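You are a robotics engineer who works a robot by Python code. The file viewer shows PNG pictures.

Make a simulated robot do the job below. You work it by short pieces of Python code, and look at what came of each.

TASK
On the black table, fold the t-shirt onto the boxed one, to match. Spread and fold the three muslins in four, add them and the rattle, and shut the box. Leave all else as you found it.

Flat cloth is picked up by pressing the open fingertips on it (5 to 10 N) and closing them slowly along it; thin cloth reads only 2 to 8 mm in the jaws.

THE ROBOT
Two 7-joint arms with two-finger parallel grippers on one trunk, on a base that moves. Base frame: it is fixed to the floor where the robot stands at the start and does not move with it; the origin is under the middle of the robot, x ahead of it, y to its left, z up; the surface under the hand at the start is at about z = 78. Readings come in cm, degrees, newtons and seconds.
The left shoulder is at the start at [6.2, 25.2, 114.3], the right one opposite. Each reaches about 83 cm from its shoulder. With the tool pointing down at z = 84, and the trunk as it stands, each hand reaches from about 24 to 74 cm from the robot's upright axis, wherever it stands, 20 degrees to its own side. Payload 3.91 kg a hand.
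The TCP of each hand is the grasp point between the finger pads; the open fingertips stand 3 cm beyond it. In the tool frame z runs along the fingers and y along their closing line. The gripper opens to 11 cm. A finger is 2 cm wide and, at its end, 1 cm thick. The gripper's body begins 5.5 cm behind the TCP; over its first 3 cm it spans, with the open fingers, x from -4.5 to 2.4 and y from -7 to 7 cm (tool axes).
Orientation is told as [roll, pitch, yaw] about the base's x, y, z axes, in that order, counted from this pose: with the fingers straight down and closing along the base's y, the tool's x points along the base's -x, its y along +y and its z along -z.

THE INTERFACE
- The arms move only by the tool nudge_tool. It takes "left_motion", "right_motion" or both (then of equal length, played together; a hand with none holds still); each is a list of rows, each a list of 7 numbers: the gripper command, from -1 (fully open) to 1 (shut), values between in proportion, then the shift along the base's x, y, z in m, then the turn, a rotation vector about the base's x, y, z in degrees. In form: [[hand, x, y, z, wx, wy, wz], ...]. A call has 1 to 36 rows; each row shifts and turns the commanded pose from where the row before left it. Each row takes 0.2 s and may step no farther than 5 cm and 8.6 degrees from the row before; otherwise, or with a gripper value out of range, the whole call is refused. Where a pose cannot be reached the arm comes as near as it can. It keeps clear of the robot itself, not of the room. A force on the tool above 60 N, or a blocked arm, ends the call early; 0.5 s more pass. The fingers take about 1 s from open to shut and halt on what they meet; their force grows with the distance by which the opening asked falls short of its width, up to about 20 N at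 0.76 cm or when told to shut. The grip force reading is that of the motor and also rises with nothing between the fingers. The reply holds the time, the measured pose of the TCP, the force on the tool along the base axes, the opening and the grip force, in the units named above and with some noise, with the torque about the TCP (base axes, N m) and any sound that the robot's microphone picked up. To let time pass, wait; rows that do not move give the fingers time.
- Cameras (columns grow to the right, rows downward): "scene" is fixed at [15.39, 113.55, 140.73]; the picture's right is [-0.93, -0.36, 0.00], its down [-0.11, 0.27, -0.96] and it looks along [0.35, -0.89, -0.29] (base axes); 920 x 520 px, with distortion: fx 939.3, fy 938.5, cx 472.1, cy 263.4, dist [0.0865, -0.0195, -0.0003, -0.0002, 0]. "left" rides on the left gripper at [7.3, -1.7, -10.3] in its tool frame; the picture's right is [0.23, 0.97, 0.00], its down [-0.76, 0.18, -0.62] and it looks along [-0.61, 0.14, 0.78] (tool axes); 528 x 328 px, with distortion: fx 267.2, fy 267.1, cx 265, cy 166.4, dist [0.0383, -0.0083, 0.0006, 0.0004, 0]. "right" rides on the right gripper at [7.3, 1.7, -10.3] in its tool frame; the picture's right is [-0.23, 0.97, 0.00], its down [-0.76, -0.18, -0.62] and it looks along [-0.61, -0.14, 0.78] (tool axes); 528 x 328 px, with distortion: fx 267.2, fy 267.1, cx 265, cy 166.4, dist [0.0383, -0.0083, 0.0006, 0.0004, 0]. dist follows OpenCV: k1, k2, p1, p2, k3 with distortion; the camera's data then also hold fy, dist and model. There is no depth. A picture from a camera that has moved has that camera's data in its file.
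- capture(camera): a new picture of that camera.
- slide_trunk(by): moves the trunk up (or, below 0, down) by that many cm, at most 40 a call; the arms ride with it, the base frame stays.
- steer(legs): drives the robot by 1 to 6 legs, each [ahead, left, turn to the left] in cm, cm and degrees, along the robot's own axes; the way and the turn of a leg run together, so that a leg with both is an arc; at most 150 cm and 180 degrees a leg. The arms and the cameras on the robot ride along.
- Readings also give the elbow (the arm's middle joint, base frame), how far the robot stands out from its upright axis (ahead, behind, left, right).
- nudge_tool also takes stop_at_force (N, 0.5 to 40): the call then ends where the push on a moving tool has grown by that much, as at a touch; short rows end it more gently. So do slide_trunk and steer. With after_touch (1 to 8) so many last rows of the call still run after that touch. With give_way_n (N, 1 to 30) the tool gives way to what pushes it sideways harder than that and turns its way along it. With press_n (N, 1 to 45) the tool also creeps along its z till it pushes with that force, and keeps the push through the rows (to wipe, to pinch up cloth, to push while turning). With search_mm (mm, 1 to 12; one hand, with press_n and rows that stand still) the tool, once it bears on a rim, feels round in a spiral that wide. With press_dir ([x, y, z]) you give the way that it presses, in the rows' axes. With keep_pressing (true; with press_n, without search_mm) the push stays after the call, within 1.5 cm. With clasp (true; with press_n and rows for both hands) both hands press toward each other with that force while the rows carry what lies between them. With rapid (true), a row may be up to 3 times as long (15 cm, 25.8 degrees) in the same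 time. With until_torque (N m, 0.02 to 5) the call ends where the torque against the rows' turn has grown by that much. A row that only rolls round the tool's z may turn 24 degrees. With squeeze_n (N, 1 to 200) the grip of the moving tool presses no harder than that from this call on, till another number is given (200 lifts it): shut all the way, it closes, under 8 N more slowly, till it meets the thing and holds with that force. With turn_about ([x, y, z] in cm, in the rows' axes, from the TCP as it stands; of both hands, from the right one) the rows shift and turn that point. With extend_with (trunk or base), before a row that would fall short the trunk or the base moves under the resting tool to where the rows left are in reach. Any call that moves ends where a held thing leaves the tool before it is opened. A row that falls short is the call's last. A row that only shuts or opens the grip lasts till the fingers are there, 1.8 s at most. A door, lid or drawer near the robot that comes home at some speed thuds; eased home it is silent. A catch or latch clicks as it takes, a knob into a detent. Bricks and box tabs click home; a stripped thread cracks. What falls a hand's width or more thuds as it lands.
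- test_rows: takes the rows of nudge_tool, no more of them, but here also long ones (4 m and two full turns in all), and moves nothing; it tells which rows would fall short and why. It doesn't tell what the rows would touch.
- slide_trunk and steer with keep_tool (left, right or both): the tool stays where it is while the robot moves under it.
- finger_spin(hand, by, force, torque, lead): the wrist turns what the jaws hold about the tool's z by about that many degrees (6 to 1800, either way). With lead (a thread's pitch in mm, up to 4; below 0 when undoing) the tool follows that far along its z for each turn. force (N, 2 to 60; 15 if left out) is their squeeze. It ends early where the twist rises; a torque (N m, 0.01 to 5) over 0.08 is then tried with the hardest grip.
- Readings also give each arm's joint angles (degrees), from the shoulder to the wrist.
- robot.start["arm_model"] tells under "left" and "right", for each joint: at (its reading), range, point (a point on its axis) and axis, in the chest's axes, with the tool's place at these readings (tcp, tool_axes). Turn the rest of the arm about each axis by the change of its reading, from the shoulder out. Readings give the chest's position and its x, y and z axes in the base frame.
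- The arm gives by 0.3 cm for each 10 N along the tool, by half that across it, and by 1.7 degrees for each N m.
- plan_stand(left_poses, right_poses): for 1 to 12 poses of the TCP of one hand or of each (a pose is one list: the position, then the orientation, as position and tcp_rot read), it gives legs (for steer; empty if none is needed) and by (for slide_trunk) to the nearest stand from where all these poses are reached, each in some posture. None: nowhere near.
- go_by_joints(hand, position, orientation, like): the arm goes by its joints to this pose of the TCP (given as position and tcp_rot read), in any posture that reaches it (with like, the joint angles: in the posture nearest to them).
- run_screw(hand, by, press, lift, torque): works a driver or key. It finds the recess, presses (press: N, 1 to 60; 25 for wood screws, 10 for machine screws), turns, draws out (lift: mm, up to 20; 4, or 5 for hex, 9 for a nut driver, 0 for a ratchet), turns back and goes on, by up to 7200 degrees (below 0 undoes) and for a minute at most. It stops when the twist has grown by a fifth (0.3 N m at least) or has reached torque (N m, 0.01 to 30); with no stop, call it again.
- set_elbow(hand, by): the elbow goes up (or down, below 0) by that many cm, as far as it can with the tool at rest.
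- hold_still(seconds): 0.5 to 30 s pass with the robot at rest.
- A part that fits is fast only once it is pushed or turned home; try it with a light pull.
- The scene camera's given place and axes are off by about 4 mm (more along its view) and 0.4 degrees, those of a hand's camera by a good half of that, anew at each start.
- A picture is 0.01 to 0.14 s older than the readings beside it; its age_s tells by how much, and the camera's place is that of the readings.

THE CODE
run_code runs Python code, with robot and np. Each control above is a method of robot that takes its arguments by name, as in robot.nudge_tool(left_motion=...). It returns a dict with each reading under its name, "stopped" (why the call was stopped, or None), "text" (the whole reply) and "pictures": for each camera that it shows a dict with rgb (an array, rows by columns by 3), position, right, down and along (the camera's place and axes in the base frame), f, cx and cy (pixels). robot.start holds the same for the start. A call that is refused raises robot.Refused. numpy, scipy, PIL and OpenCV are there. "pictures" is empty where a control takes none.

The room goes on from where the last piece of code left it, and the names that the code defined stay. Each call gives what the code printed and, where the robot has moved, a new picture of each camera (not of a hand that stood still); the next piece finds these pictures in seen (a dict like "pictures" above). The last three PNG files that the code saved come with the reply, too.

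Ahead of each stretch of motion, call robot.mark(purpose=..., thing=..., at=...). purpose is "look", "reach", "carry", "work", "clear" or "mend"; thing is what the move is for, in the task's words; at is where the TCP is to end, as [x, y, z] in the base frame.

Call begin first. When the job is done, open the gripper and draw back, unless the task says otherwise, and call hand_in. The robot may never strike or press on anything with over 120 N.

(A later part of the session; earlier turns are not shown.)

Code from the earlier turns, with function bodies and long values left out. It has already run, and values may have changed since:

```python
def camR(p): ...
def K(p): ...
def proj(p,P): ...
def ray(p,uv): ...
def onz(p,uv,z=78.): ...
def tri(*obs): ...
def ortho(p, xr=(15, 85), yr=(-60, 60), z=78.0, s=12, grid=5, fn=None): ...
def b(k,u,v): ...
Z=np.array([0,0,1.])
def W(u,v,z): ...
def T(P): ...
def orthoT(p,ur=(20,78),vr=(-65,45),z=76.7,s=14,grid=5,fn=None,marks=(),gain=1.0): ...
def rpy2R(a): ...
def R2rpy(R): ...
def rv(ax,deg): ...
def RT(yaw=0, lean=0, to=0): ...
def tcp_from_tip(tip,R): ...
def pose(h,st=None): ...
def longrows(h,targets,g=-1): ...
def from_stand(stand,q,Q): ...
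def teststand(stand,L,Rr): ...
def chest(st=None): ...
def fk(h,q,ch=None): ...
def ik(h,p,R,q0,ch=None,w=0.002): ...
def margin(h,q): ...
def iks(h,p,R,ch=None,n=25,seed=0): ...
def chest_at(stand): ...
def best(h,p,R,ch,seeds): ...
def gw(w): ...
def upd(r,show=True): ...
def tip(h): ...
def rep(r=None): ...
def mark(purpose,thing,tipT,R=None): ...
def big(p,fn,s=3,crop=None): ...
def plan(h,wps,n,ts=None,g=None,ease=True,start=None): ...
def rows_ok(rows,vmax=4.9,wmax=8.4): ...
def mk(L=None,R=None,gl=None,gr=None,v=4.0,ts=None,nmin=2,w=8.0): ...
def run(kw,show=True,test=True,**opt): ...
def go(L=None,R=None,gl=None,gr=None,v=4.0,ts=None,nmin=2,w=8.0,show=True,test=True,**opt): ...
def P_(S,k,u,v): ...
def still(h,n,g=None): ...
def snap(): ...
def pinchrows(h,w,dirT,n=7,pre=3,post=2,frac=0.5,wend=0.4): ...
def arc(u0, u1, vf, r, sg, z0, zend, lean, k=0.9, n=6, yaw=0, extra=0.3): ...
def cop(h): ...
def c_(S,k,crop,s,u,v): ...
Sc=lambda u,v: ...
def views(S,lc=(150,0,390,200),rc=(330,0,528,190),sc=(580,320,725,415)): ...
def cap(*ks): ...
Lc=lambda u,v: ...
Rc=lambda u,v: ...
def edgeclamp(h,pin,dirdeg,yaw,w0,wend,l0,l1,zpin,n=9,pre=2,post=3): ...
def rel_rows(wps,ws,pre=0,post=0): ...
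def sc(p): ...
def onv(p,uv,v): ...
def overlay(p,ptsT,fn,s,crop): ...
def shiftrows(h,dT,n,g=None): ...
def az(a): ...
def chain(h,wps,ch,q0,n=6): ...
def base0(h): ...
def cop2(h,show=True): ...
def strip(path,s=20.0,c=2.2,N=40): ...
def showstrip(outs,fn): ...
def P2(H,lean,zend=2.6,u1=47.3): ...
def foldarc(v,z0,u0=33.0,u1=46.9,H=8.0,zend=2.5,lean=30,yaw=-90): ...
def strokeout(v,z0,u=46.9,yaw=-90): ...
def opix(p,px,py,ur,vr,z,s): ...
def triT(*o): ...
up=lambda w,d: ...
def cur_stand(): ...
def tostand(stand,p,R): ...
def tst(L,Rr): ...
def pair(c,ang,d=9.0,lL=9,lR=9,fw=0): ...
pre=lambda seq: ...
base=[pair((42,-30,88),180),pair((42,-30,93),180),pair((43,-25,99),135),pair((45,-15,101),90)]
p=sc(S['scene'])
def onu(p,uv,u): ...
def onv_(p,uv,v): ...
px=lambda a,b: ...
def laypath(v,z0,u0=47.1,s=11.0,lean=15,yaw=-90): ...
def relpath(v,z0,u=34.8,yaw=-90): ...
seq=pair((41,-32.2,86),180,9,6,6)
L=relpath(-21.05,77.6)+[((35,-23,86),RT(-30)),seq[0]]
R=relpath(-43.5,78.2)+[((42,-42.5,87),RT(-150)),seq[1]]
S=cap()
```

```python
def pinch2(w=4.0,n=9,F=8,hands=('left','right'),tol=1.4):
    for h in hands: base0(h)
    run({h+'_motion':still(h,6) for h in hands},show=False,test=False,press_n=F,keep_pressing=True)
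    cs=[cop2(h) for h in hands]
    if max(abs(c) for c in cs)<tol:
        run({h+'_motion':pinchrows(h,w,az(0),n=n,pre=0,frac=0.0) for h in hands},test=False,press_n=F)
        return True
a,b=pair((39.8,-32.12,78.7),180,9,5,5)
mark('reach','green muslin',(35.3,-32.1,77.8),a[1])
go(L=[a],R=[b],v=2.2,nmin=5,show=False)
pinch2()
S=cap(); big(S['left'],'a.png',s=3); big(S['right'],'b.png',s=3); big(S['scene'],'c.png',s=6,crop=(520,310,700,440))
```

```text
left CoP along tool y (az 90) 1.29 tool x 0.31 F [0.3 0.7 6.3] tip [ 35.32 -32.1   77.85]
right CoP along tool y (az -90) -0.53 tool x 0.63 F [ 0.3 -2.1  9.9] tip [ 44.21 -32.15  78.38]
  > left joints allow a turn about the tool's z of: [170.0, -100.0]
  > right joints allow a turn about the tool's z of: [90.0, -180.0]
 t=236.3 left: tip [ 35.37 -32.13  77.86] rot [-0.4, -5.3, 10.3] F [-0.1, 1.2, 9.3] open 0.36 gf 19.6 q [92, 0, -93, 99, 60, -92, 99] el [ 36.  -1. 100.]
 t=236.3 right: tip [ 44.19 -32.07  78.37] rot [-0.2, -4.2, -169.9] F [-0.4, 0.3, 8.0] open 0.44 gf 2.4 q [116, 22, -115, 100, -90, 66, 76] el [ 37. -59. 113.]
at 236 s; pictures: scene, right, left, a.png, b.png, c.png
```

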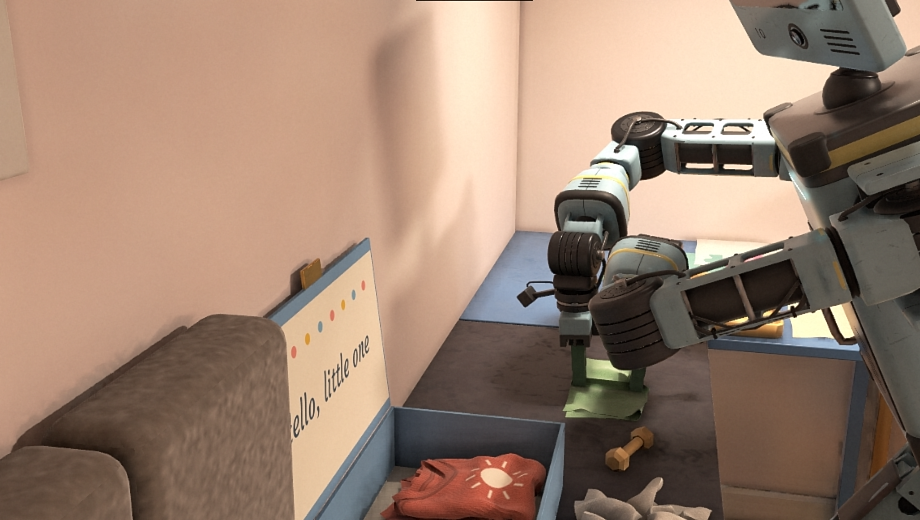

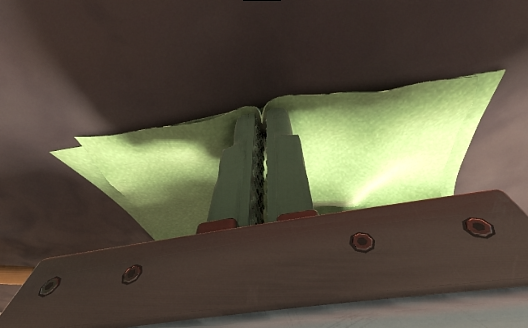

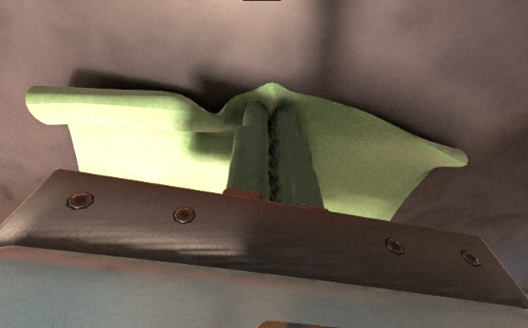

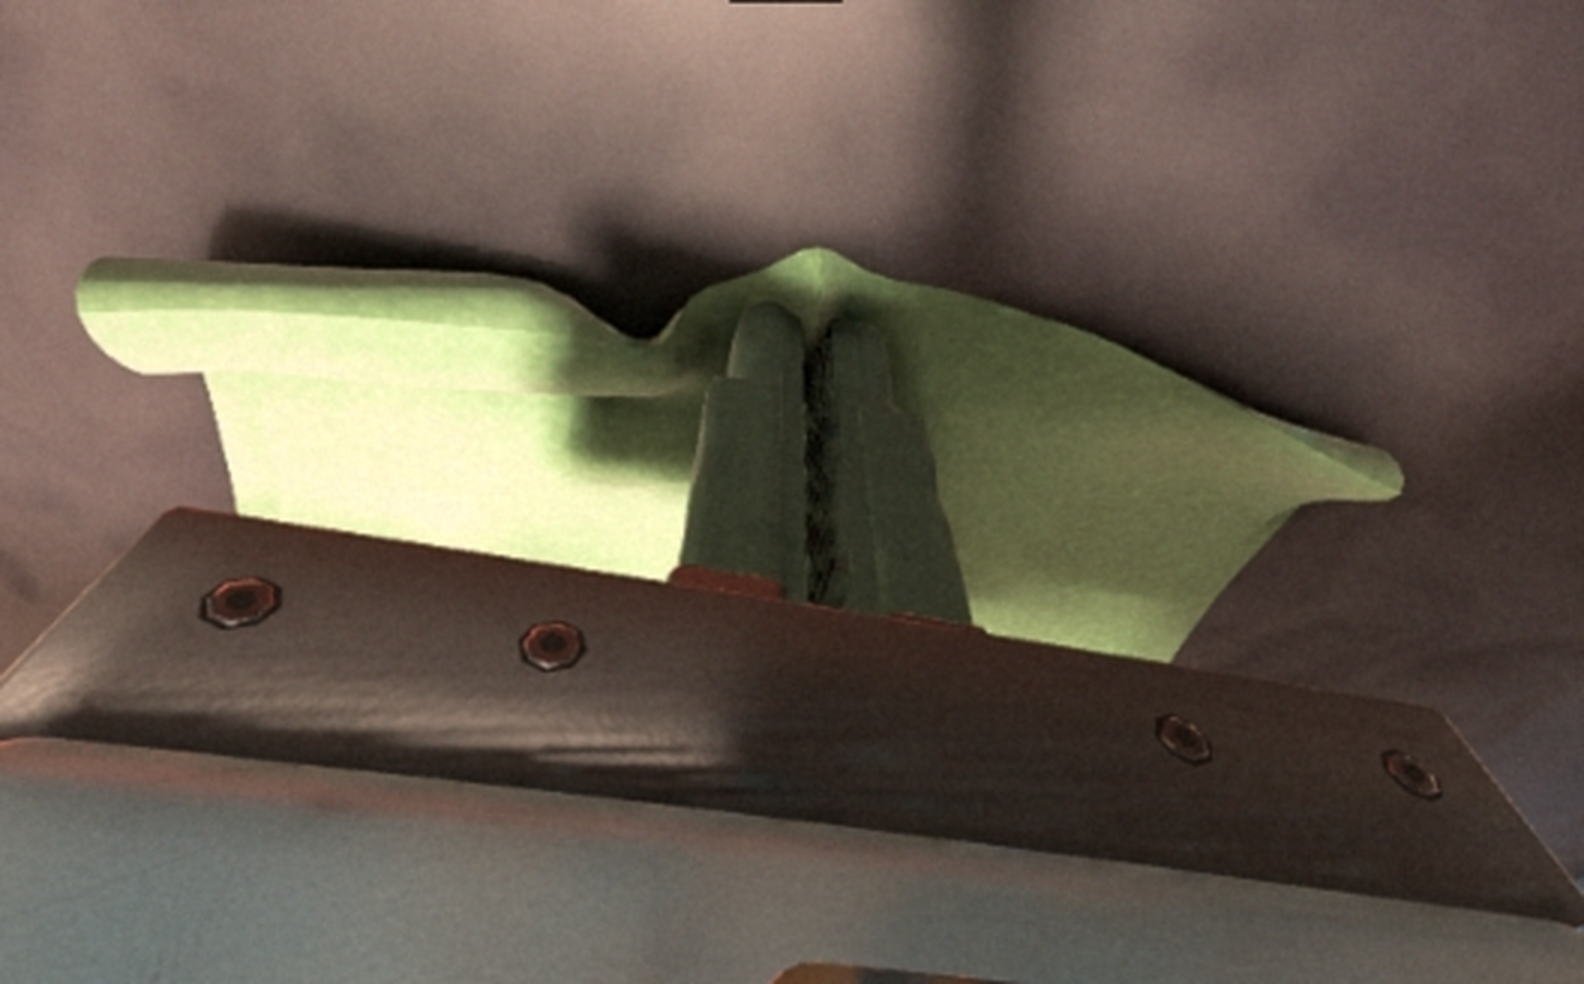

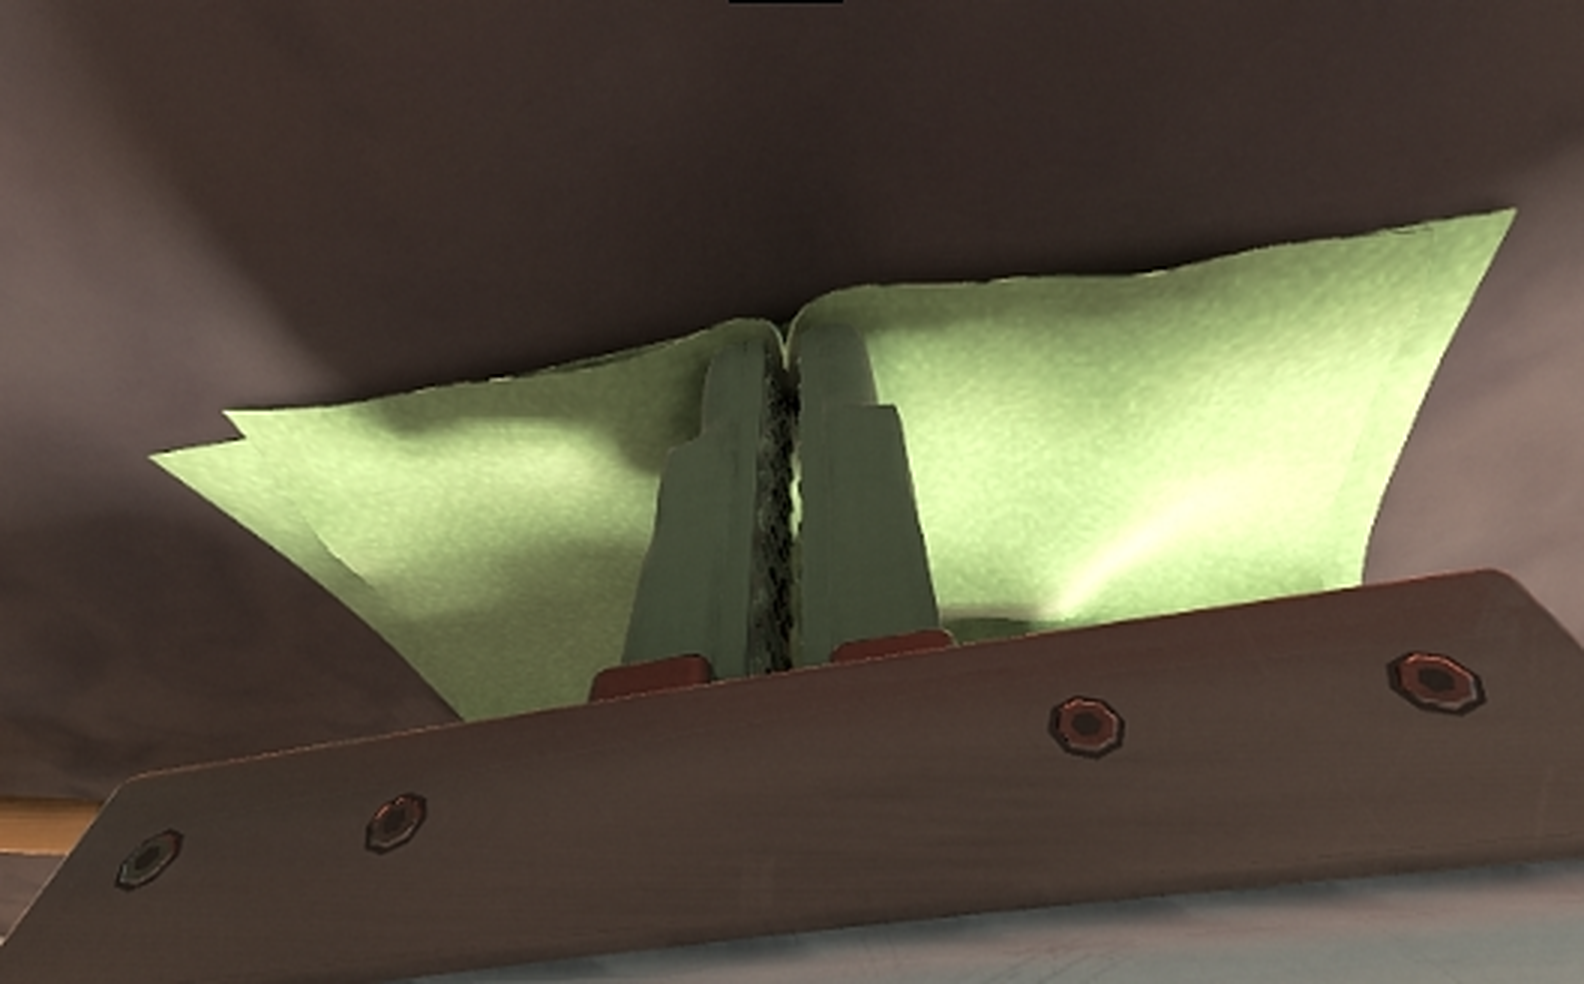

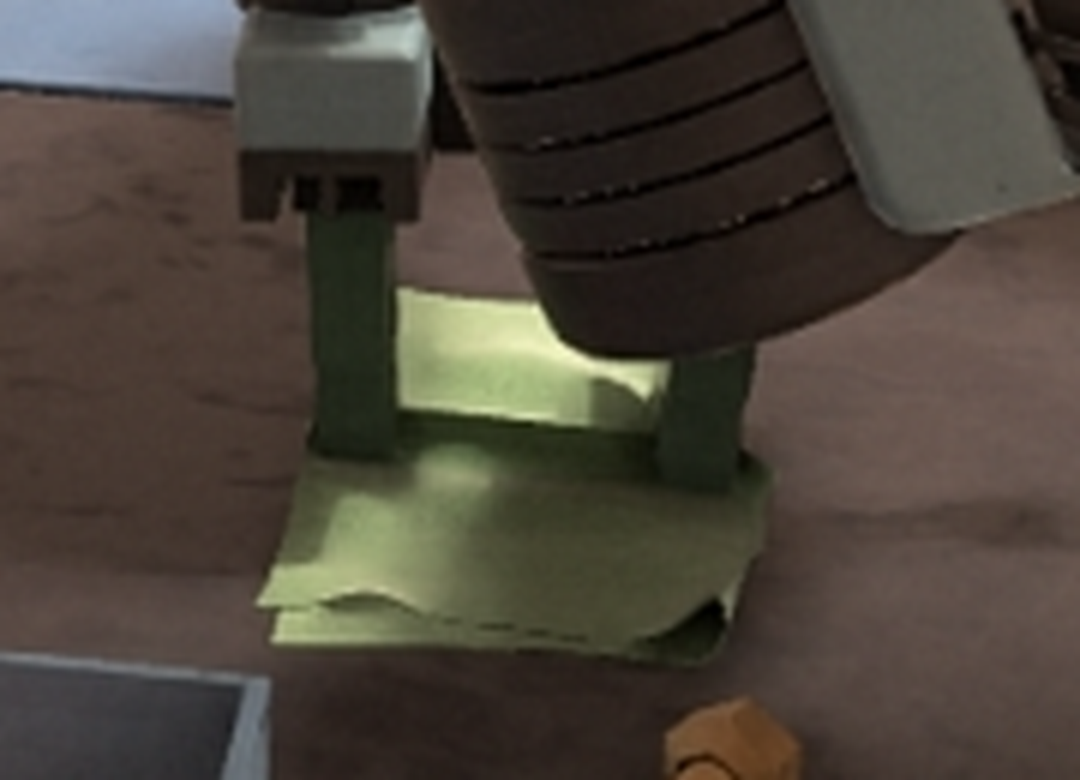

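```python
mark('mend','green muslin',(35.3,-41,84),RT(0))
def unpinch(h,w0,w1,n,dirT=(0,0,0),frac=0.0):
    d=W(*dirT)*frac*(w1-w0)/n/100
    return [[gw(w0+(w1-w0)*i/n),float(d[0]),float(d[1]),0,0,0,0] for i in range(1,n+1)]
run({h+'_motion':unpinch(h,0.4,4.2,6)+still(h,1,4.2) for h in('left','right')},show=False,test=False,press_n=6)
p1=pair((39.8,-32.6,81),180,9,5,5); p2=pair((39.8,-40.5,84),180,9,5,5)
go(L=[p1[0],p2[0]],R=[p1[1],p2[1]],v=2.6,gl=3.6,gr=3.6)
S=cap(); G11=S
orthoT(S['left'],ur=(30,54),vr=(-50,-14),z=77.8,s=32,grid=1,fn='a.png')
orthoT(S['right'],ur=(30,54),vr=(-50,-14),z=78.4,s=32,grid=1,fn='b.png')
big(S['scene'],'c.png',s=6,crop=(520,310,700,440))
```

```text
> left joints allow a turn about the tool's z of: [270.0, -80.0]
  > right joints allow a turn about the tool's z of: [100.0, -180.0]
 t=241.1 left: tip [ 35.33 -40.43  83.72] rot [-0.1, -5.0, 10.1] F [-0.3, 0.0, 0.4] open 3.43 gf 0.0 q [96, -15, -88, 85, 65, -96, 98] el [ 35. -10. 104.]
 t=241.1 right: tip [ 44.27 -40.53  84.34] rot [0.0, -5.2, -170.0] F [-0.4, 0.1, -0.4] open 3.43 gf 0.0 q [123, 37, -113, 108, -86, 72, 68] el [ 34. -67. 117.]
at 241 s; pictures: scene, right, left, a.png, b.png, c.png
```

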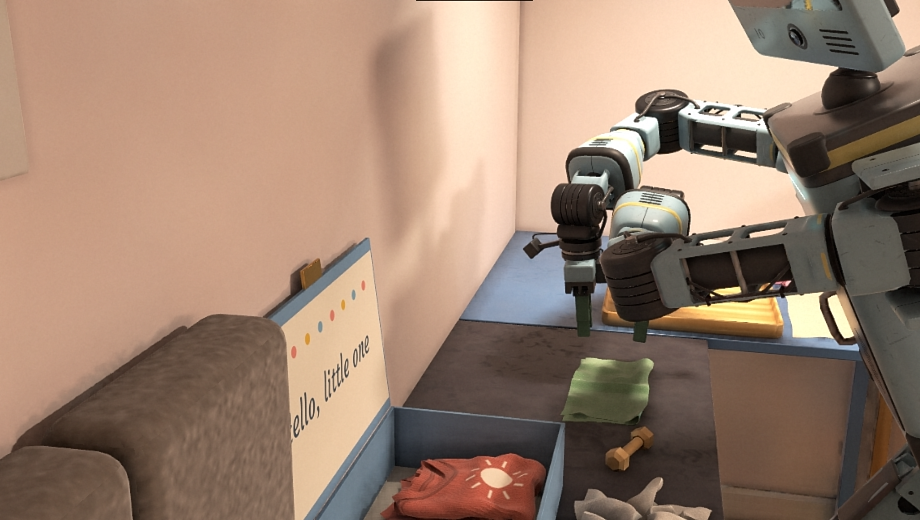

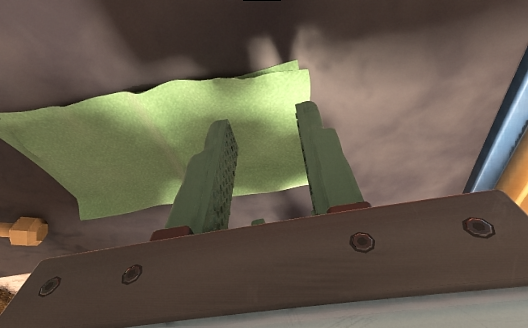

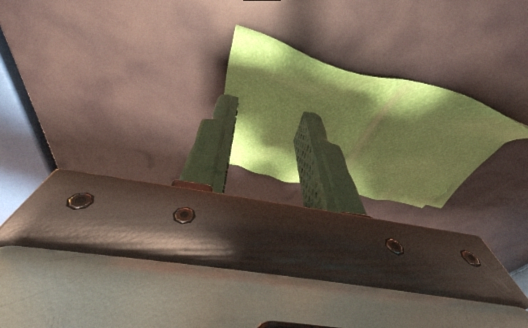

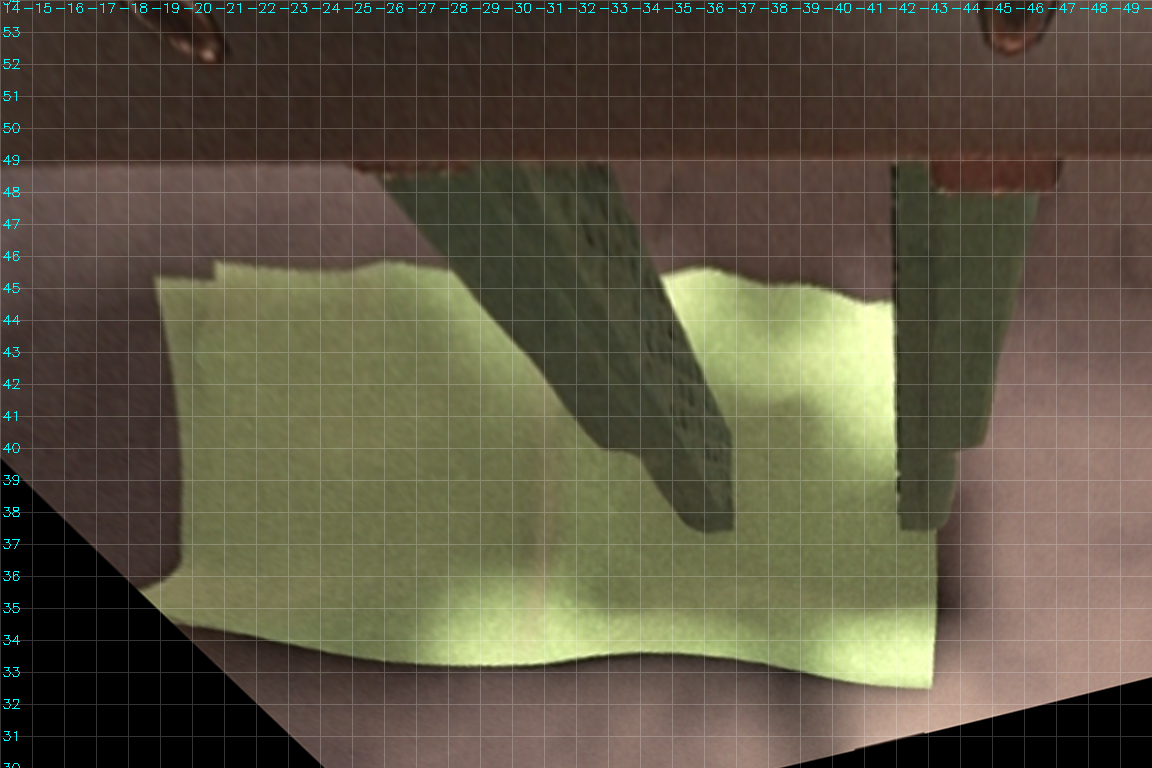

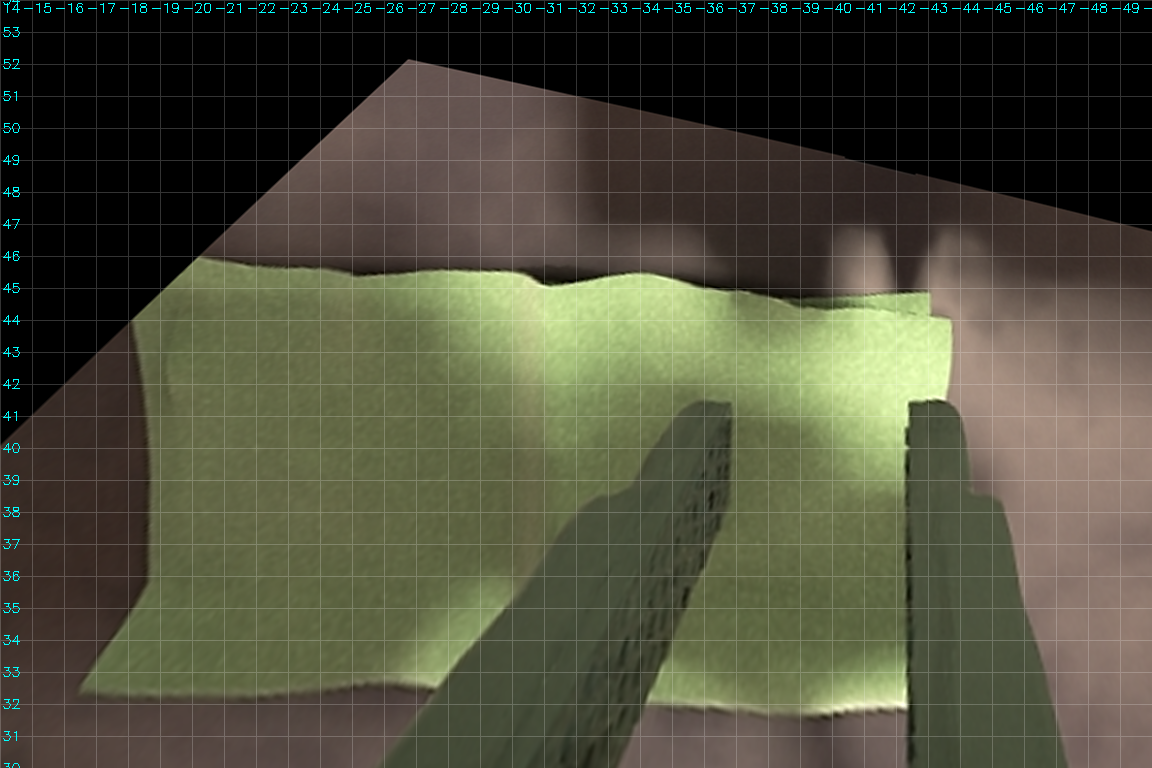

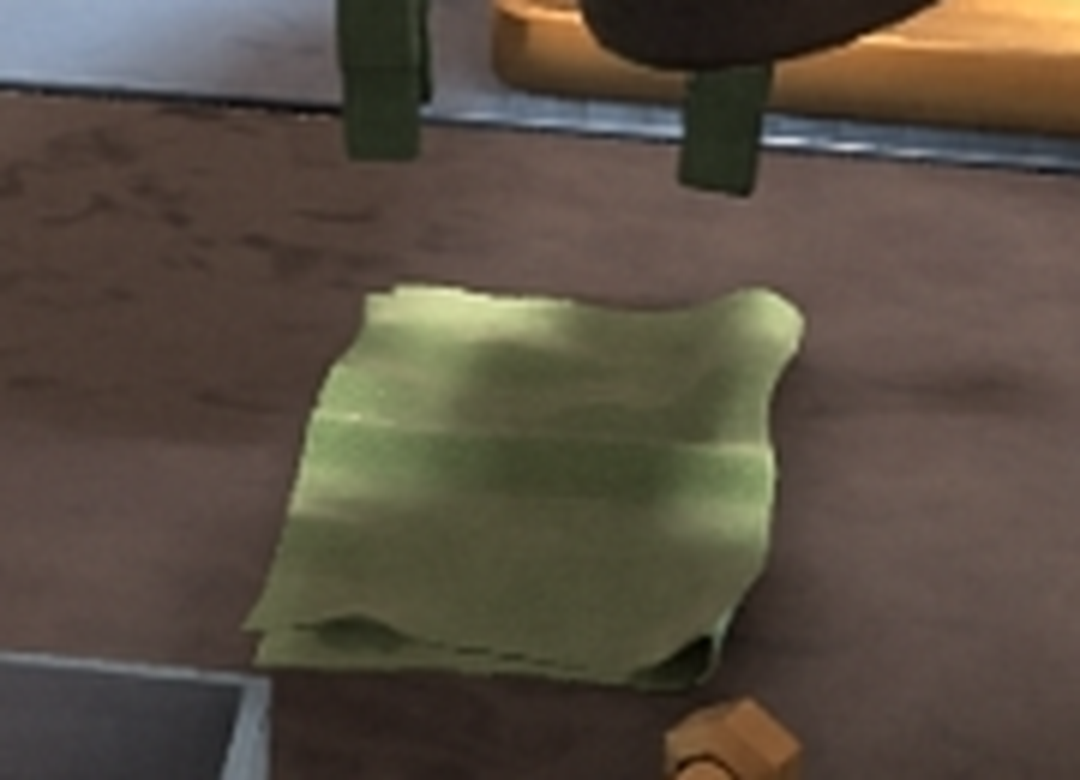

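```python
def clamp_pair(pin,ang,sg,ws,th,d=8.8,lL=5,lR=5,dl=(0,0),z0=77.6):
    """pin: (u,v) midway between the two pinning tips; sg=+1: the cloth lies toward ang-90; th: thickness under the pin"""
    dv=sg*az(ang-90); out=([],[])
    for w in ws:
        for k in (0,1):
            l=np.degrees(np.arcsin(th/(w+1)))+dl[k]
            c=np.array([pin[0],pin[1],z0+th])+w/2*(-dv*np.cos(np.radians(l))-Z*np.sin(np.radians(l)))
            out[k].append(pair(c,ang,d,lL,lR,sg*l)[k])
    return out
ws=[4.4,3.95,3.5,3.05,2.6,2.15,1.7,1.3,0.5]
cl,cr=clamp_pair((38.7,-40.05),180,1,ws,0.2)
mark('mend','green muslin',(34.3,-40.3,77.8),cl[0][1])
go(L=[up(cl[0],0.8)],R=[up(cr[0],0.8)],gl=4.4,gr=4.4,v=2,nmin=5,show=False)
for h in('left','right'): base0(h)
run({h+'_motion':still(h,5) for h in('left','right')},show=False,test=False,press_n=6,keep_pressing=True)
print(cop2('left'),cop2('right')); rep()
S=cap(); big(S['left'],'a.png',s=5,crop=(170,40,400,220)); big(S['right'],'b.png',s=5,crop=(150,40,380,220))
```

```text
NOT RUN: left hand would fall short: row 4, 5 (row 4: the arm would meet the robot's body; short by 0.9 cm and 0.0 degrees; no clear posture reaches the last pose from here; it does with the base 0.0 cm ahead and -10.0 to the left; it does with the tool turned by [-15.0, -3.0, -1.0] degrees about the base axes; with extend_with the robot looks for a place from which the rows are in reach)
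Traceback (most recent call last):
  File "code99", line 13, in <module>
    go(L=[up(cl[0],0.8)],R=[up(cr[0],0.8)],gl=4.4,gr=4.4,v=2,nmin=5,show=False)
    ~~^^^^^^^^^^^^^^^^^^^^^^^^^^^^^^^^^^^^^^^^^^^^^^^^^^^^^^^^^^^^^^^^^^^^^^^^^
  File "code11", line 44, in go
    return run(mk(L,R,gl,gr,v,ts,nmin,w),show,test,**opt)
  File "code11", line 38, in run
    print('NOT RUN:',t['text']); raise RuntimeError('short')
                                 ^^^^^^^^^^^^^^^^^^^^^^^^^^^
RuntimeError: short
at 241 s; pictures: scene
```

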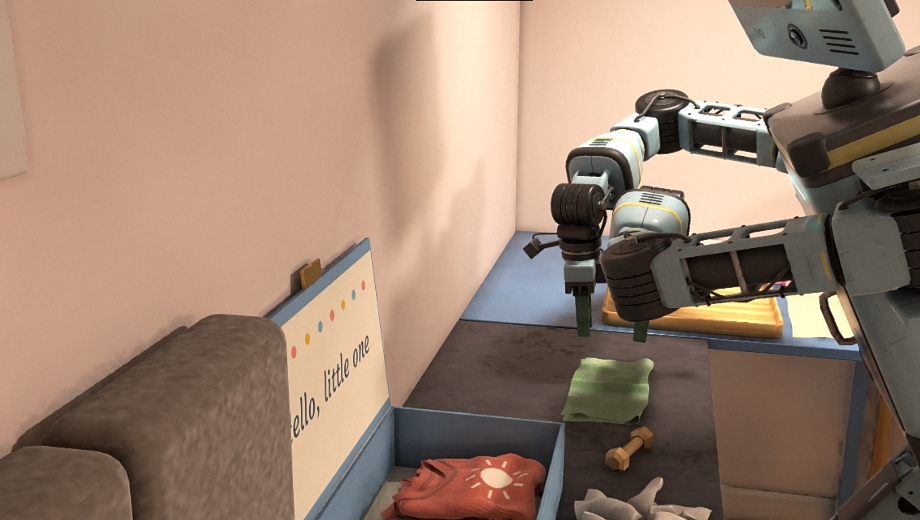

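```python
for lL,lR in [(2,7),(0,8),(0,9),(-2,10)]:
    cl,cr=clamp_pair((38.7,-40.05),180,1,ws,0.2,8.8,lL,lR)
    print(lL,lR,tst([up(cl[0],0.8),up(cl[0],-0.2),cl[-1]],[up(cr[0],0.8),up(cr[0],-0.2),cr[-1]])[:150])
```

```text
2 7 left hand would fall short: row 1, 2, 3 (row 1: the arm would meet the robot's body; short by 1.4 cm and 1.0 degrees; no clear posture reaches the las
0 8 left hand would fall short: row 1, 2, 3 (row 1: the arm would meet the robot's body; short by 1.4 cm and 1.0 degrees; no clear posture reaches the las
0 9 left hand would fall short: row 1, 2, 3 (row 1: the arm would meet the robot's body; short by 1.4 cm and 1.0 degrees; no clear posture reaches the las
-2 10 left hand would fall short: row 1, 2, 3 (row 1: the arm would meet the robot's body; short by 1.4 cm and 2.0 degrees; no clear posture reaches the las
at 241 s; pictures: scene
```

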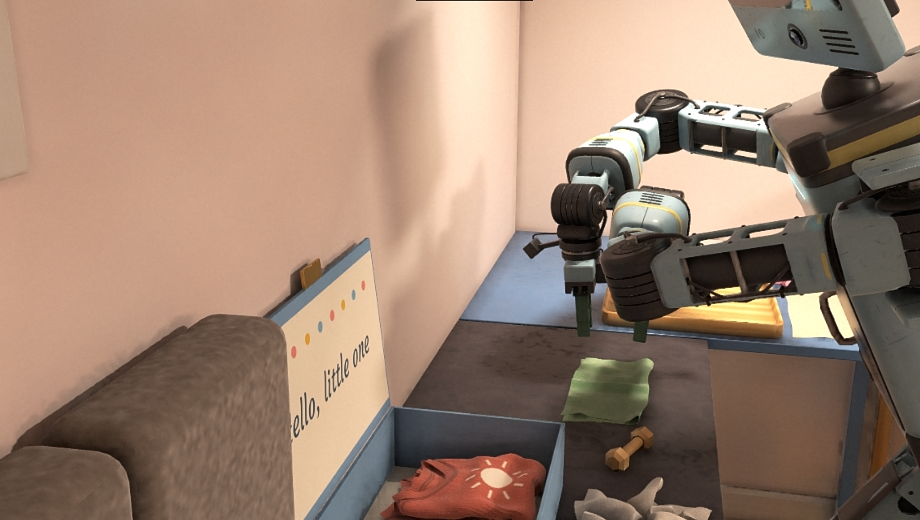

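```python
cl,cr=clamp_pair((38.7,-40.05),180,1,ws,0.2)
c=cur_stand(); st=(c[0],c[1],c[2]-6)
t=tst([tostand(st,*w) for w in (up(cl[0],0.8),up(cl[0],-0.3),cl[-1])],[tostand(st,*w) for w in (up(cr[0],0.8),up(cr[0],-0.3),cr[-1])]); print(t[:200])
if t.startswith('every'):
    mark('mend','green muslin',(34.3,-40.3,77.8),cl[0][1])
    upd(robot.steer(legs=[[0,0,-6]]),False); print(cur_stand())
    go(L=[up(cl[0],0.8)],R=[up(cr[0],0.8)],gl=4.4,gr=4.4,v=2,nmin=5,show=False)
    for h in('left','right'): base0(h)
    run({h+'_motion':still(h,5) for h in('left','right')},show=False,test=False,press_n=6,keep_pressing=True)
    print(cop2('left'),cop2('right')); rep()
    S=cap(); big(S['left'],'a.png',s=5,crop=(170,40,400,220)); big(S['right'],'b.png',s=5,crop=(150,40,380,220))
```

```text
every row is in reach
(np.float64(-1.0092736120345616), np.float64(-23.806414404022515), 4.0)
left CoP along tool y (az 90) -3.38 tool x 1.43 F [0.7 2.1 8. ] tip [ 34.35 -42.28  77.76]
right CoP along tool y (az -90) 0.63 tool x 0.88 F [ 0.9 -2.   8.9] tip [ 43.04 -42.21  78.33]
-3.3847442172281306 0.6338537853905581
 t=244.8 left: tip [ 34.35 -42.28  77.76] rot [1.8, -5.0, 9.6] F [-0.1, 2.0, 8.2] open 4.39 gf 0.1 q [91, -12, -92, 82, 60, -93, 100] el [ 36. -12. 101.]
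 t=244.8 right: tip [ 43.04 -42.21  78.33] rot [-2.1, -4.6, -169.9] F [0.8, -1.8, 8.5] open 4.44 gf 0.5 q [115, 32, -114, 102, -91, 67, 64] el [ 31. -67. 113.]
at 245 s; pictures: scene, right, left, a.png, b.png
```

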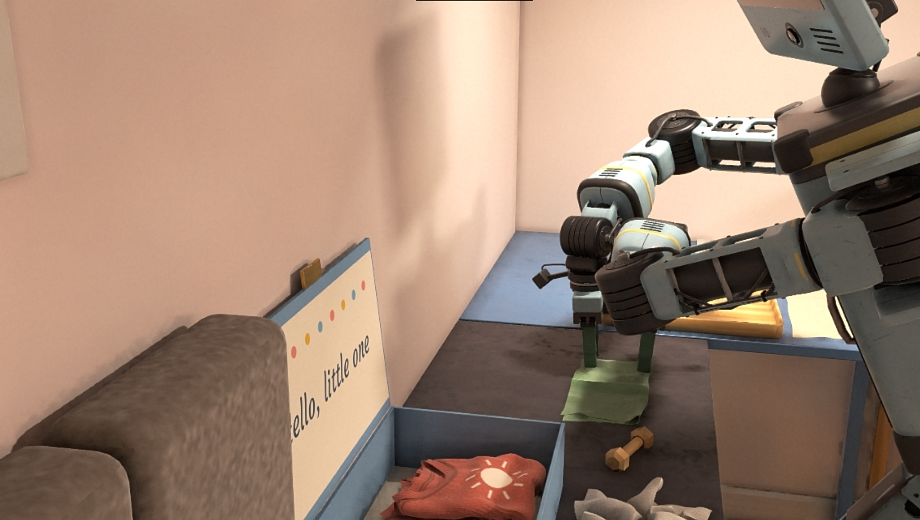

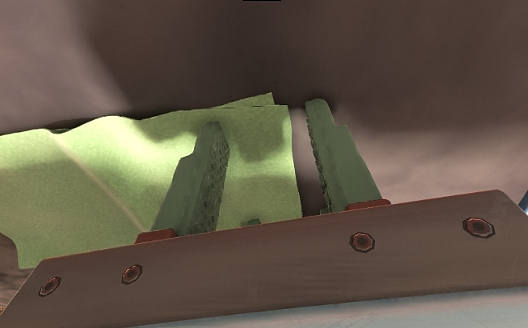

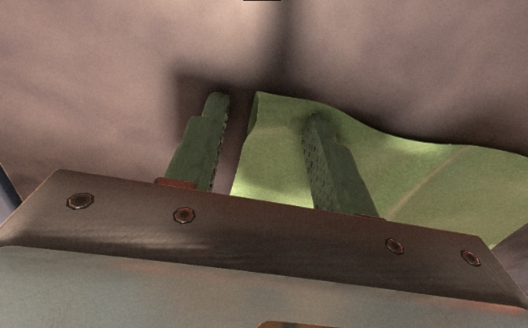

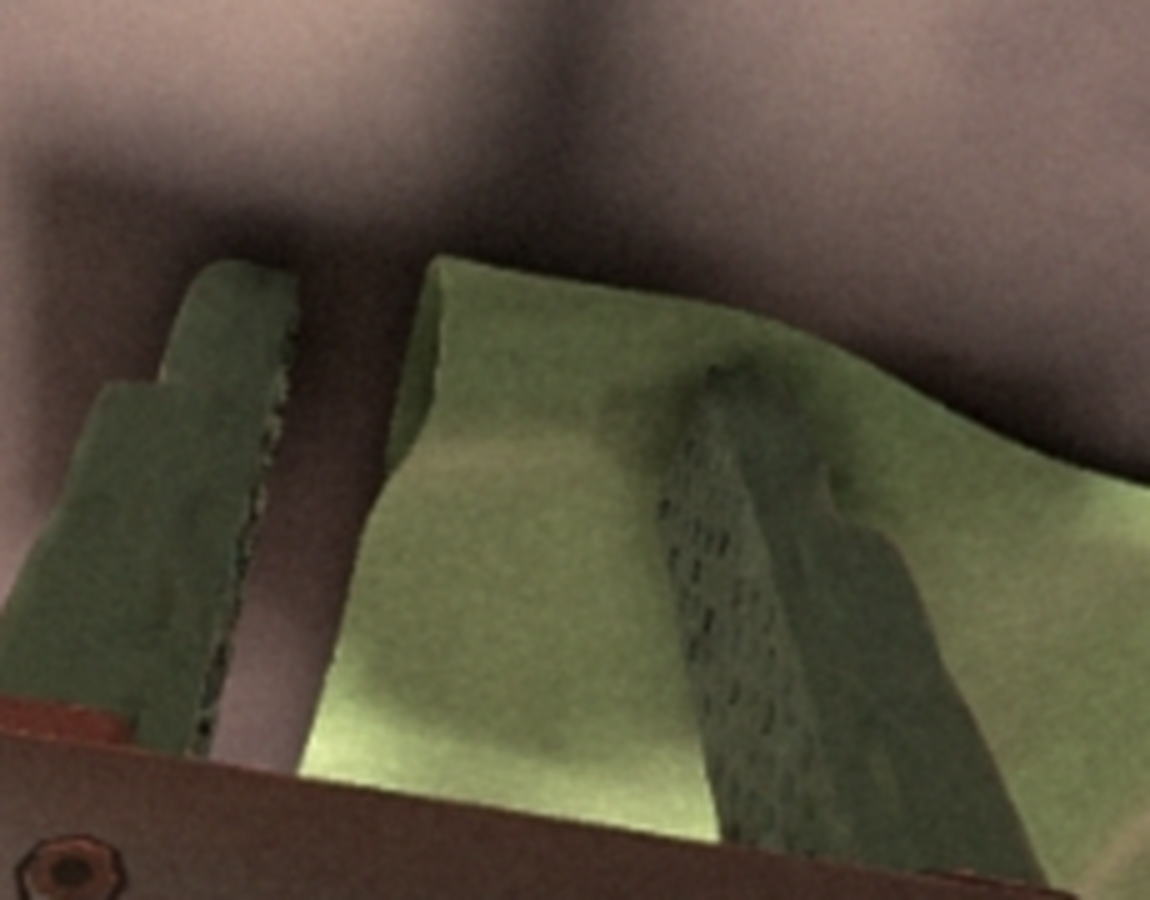

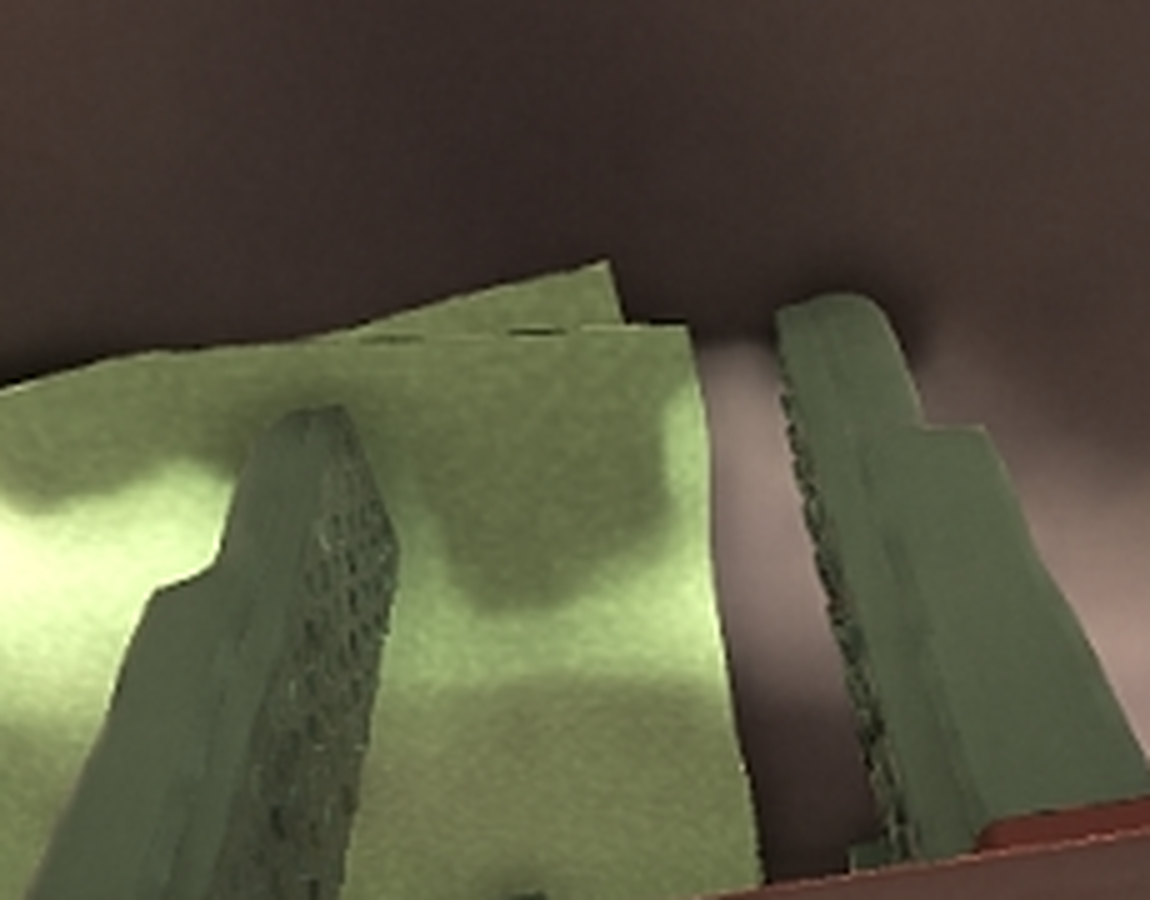

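```python
cl2,cr2=clamp_pair((38.7,-40.05),180,1,ws,0.2,dl=(-0.8,-0.15))
def sweeprows(first,wps,ws):
    w2=[ws[0]]+list(ws[:-1])+[0.0]
    return rel_rows([first]+list(wps),w2,0,2)
run({'left_motion':sweeprows(cl[0],cl2,ws),'right_motion':sweeprows(cr[0],cr2,ws)},test=False,press_n=6)
S=cap(); big(S['left'],'a.png',s=5,crop=(170,40,400,220)); big(S['right'],'b.png',s=5,crop=(150,40,380,220)); big(S['scene'],'c.png',s=6,crop=(520,310,700,440))
```

```text
> left joints allow a turn about the tool's z of: [180.0, -90.0]
  > right joints allow a turn about the tool's z of: [110.0, -170.0]
 t=247.3 left: tip [ 34.39 -40.49  77.8 ] rot [6.4, -5.0, 9.5] F [1.7, -2.8, 6.5] open 0.46 gf 2.8 q [91, -12, -92, 82, 62, -97, 101] el [ 36. -12. 101.]
 t=247.3 right: tip [ 42.96 -40.44  78.39] rot [-7.5, -4.8, -169.2] F [0.0, -2.1, 4.6] open 0.48 gf 2.9 q [113, 33, -111, 102, -89, 64, 62] el [ 30. -68. 112.]
at 247 s; pictures: scene, right, left, a.png, b.png, c.png
```

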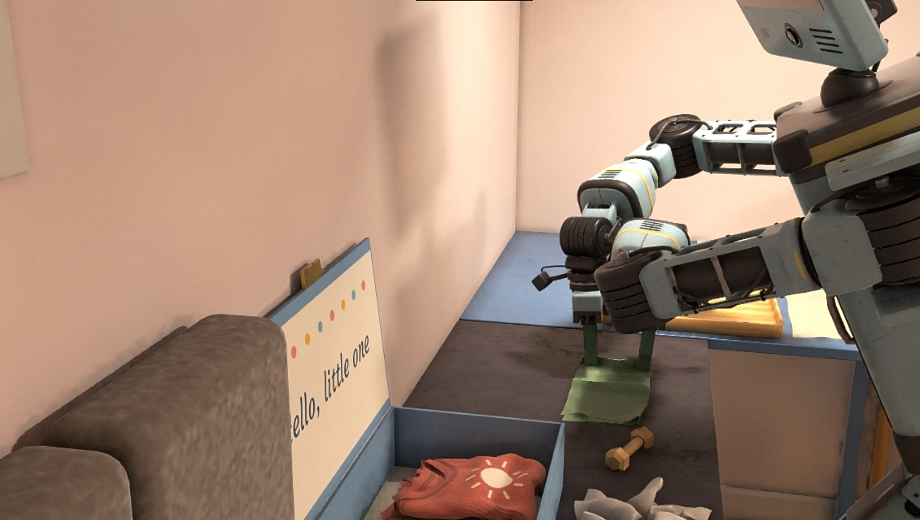

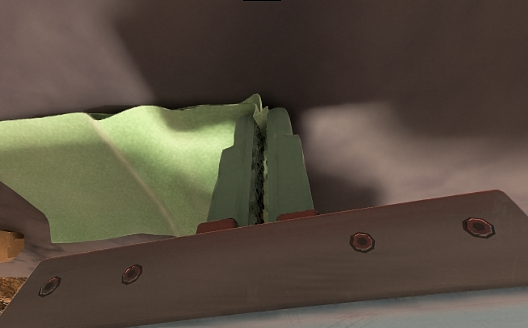

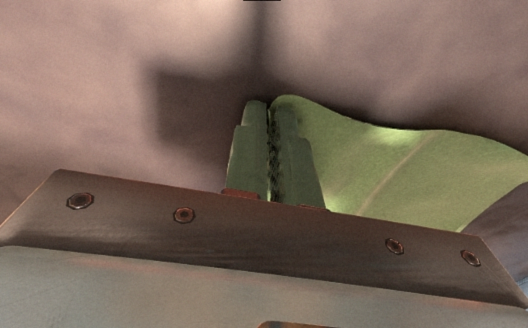

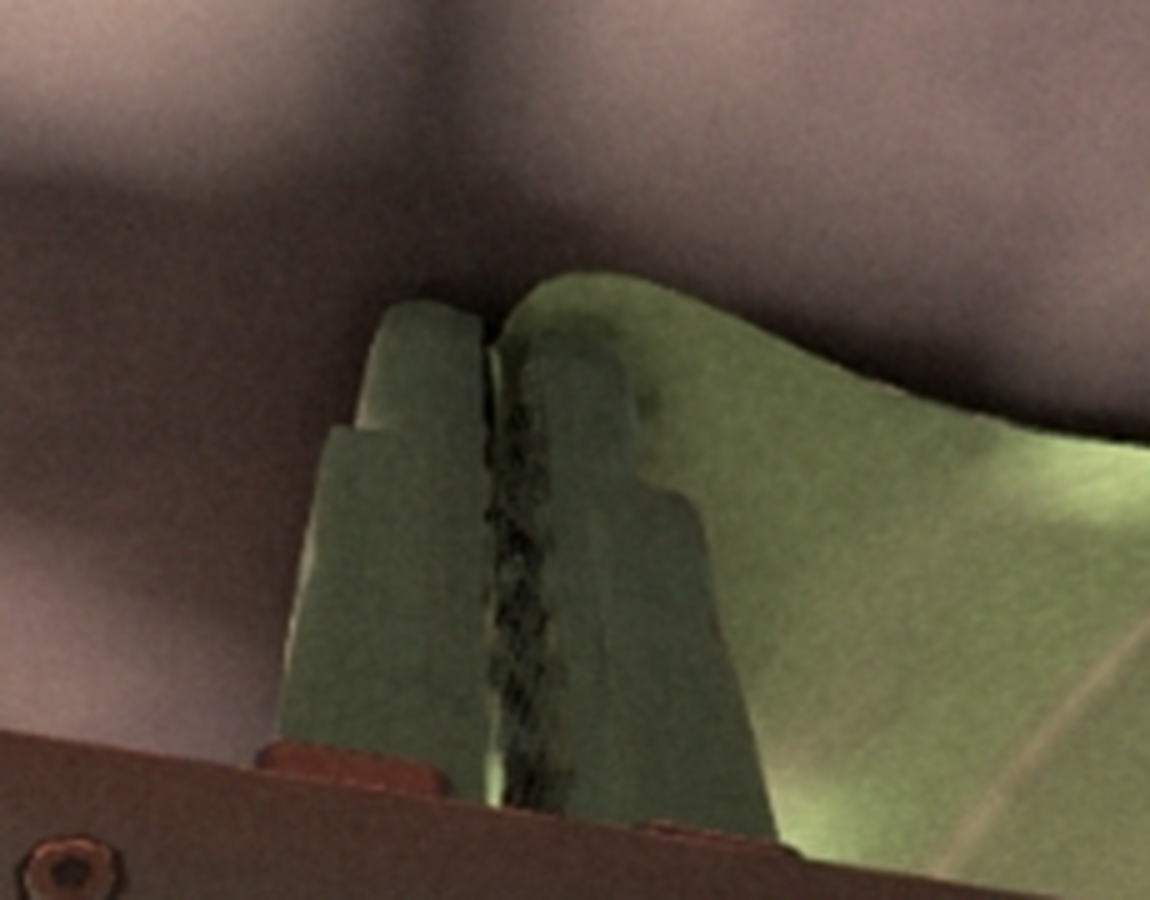

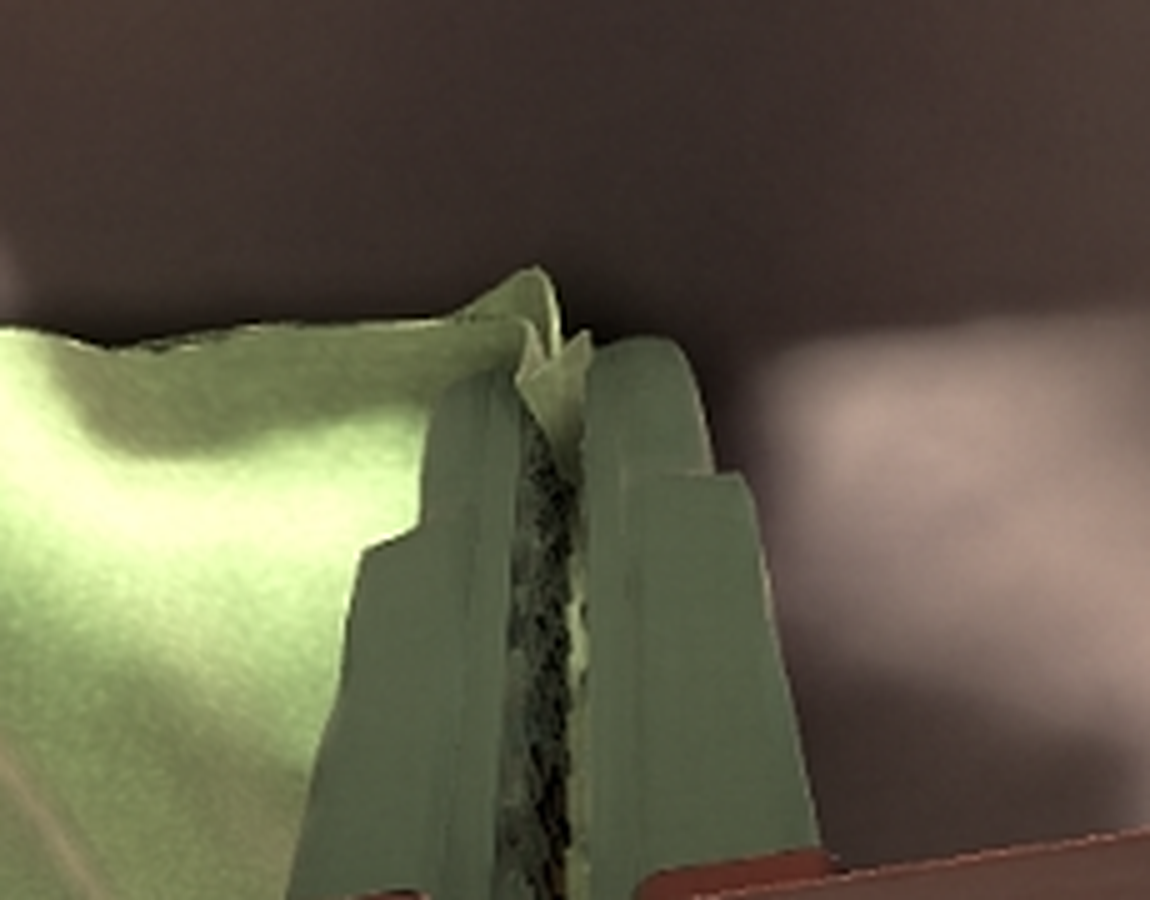

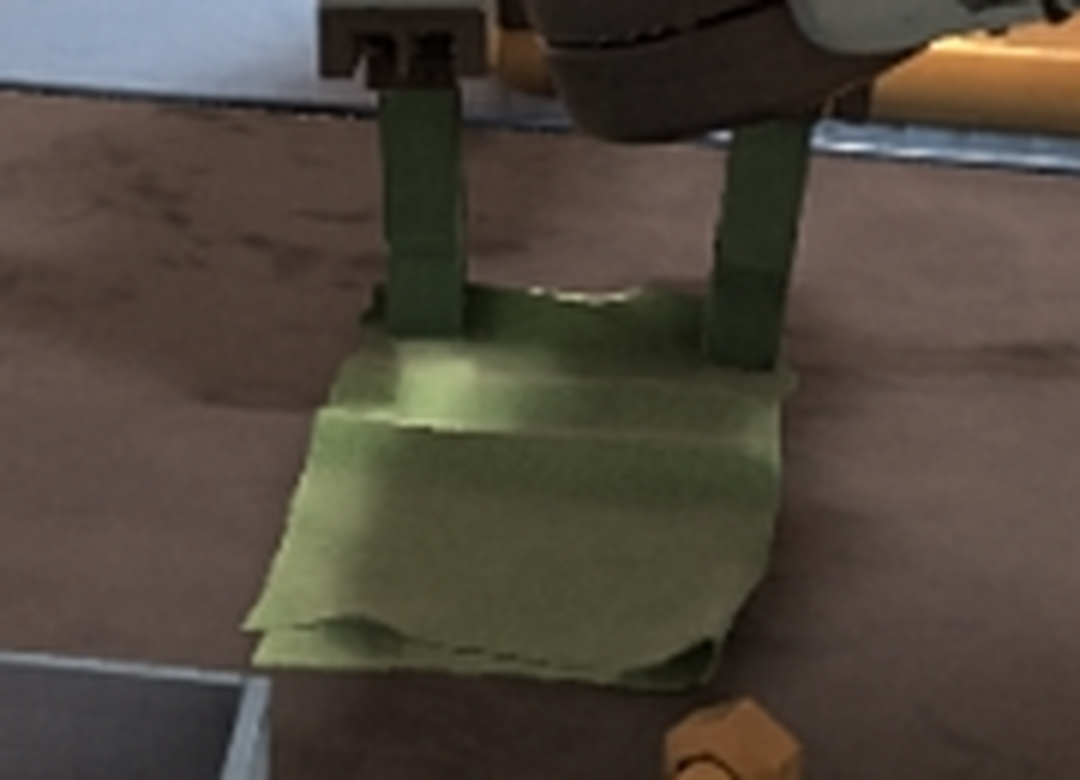

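```python
def arc2(c0,c1,H=8.6,zend=2.2,lean=25,ang=180,sg=1,d=8.7,z0=77.6,l0=6):
    fr=[(0.03,0.2*H,-0.15),(0.16,0.64*H,0.0),(0.38,0.95*H,0.15),(0.62,H,0.5),(0.85,0.68*H,0.85),(1,zend,1)]
    c0=np.array(c0); c1=np.array(c1)
    ps=[pair((*(c0+(c1-c0)*a),z0+h),ang,d,5,5,-sg*lean*l) for a,h,l in fr]
    return [p[0] for p in ps],[p[1] for p in ps]
L,R=arc2((38.7,-40.45),(39.7,-22.9))
mark('work','green muslin',L[-1][0],L[-1][1])
go(L=L,R=R,v=1.9)
S=cap(); G12=S
orthoT(S['left'],ur=(30,50),vr=(-36,-14),z=77.8,s=45,grid=1,fn='a.png')
orthoT(S['right'],ur=(30,50),vr=(-36,-14),z=78.4,s=45,grid=1,fn='b.png')
big(S['scene'],'c.png',s=6,crop=(520,310,700,440))
```

```text
> left joints allow a turn about the tool's z of: [180.0, -140.0]
  > right joints allow a turn about the tool's z of: [90.0, -170.0]
 t=252.1 left: tip [ 35.32 -22.66  79.55] rot [-24.5, -4.6, 12.0] F [0.0, -0.7, 0.8] open 0.24 gf 19.8 q [78, 39, -81, 130, 52, -72, 94] el [32. 17. 98.]
 t=252.1 right: tip [ 44.09 -22.73  80.19] rot [24.9, -4.7, -172.5] F [-0.7, -0.3, -0.2] open 0.24 gf 20.0 q [110, -17, -111, 62, -88, 96, 75] el [ 35. -40. 110.]
at 252 s; pictures: scene, right, left, a.png, b.png, c.png
```

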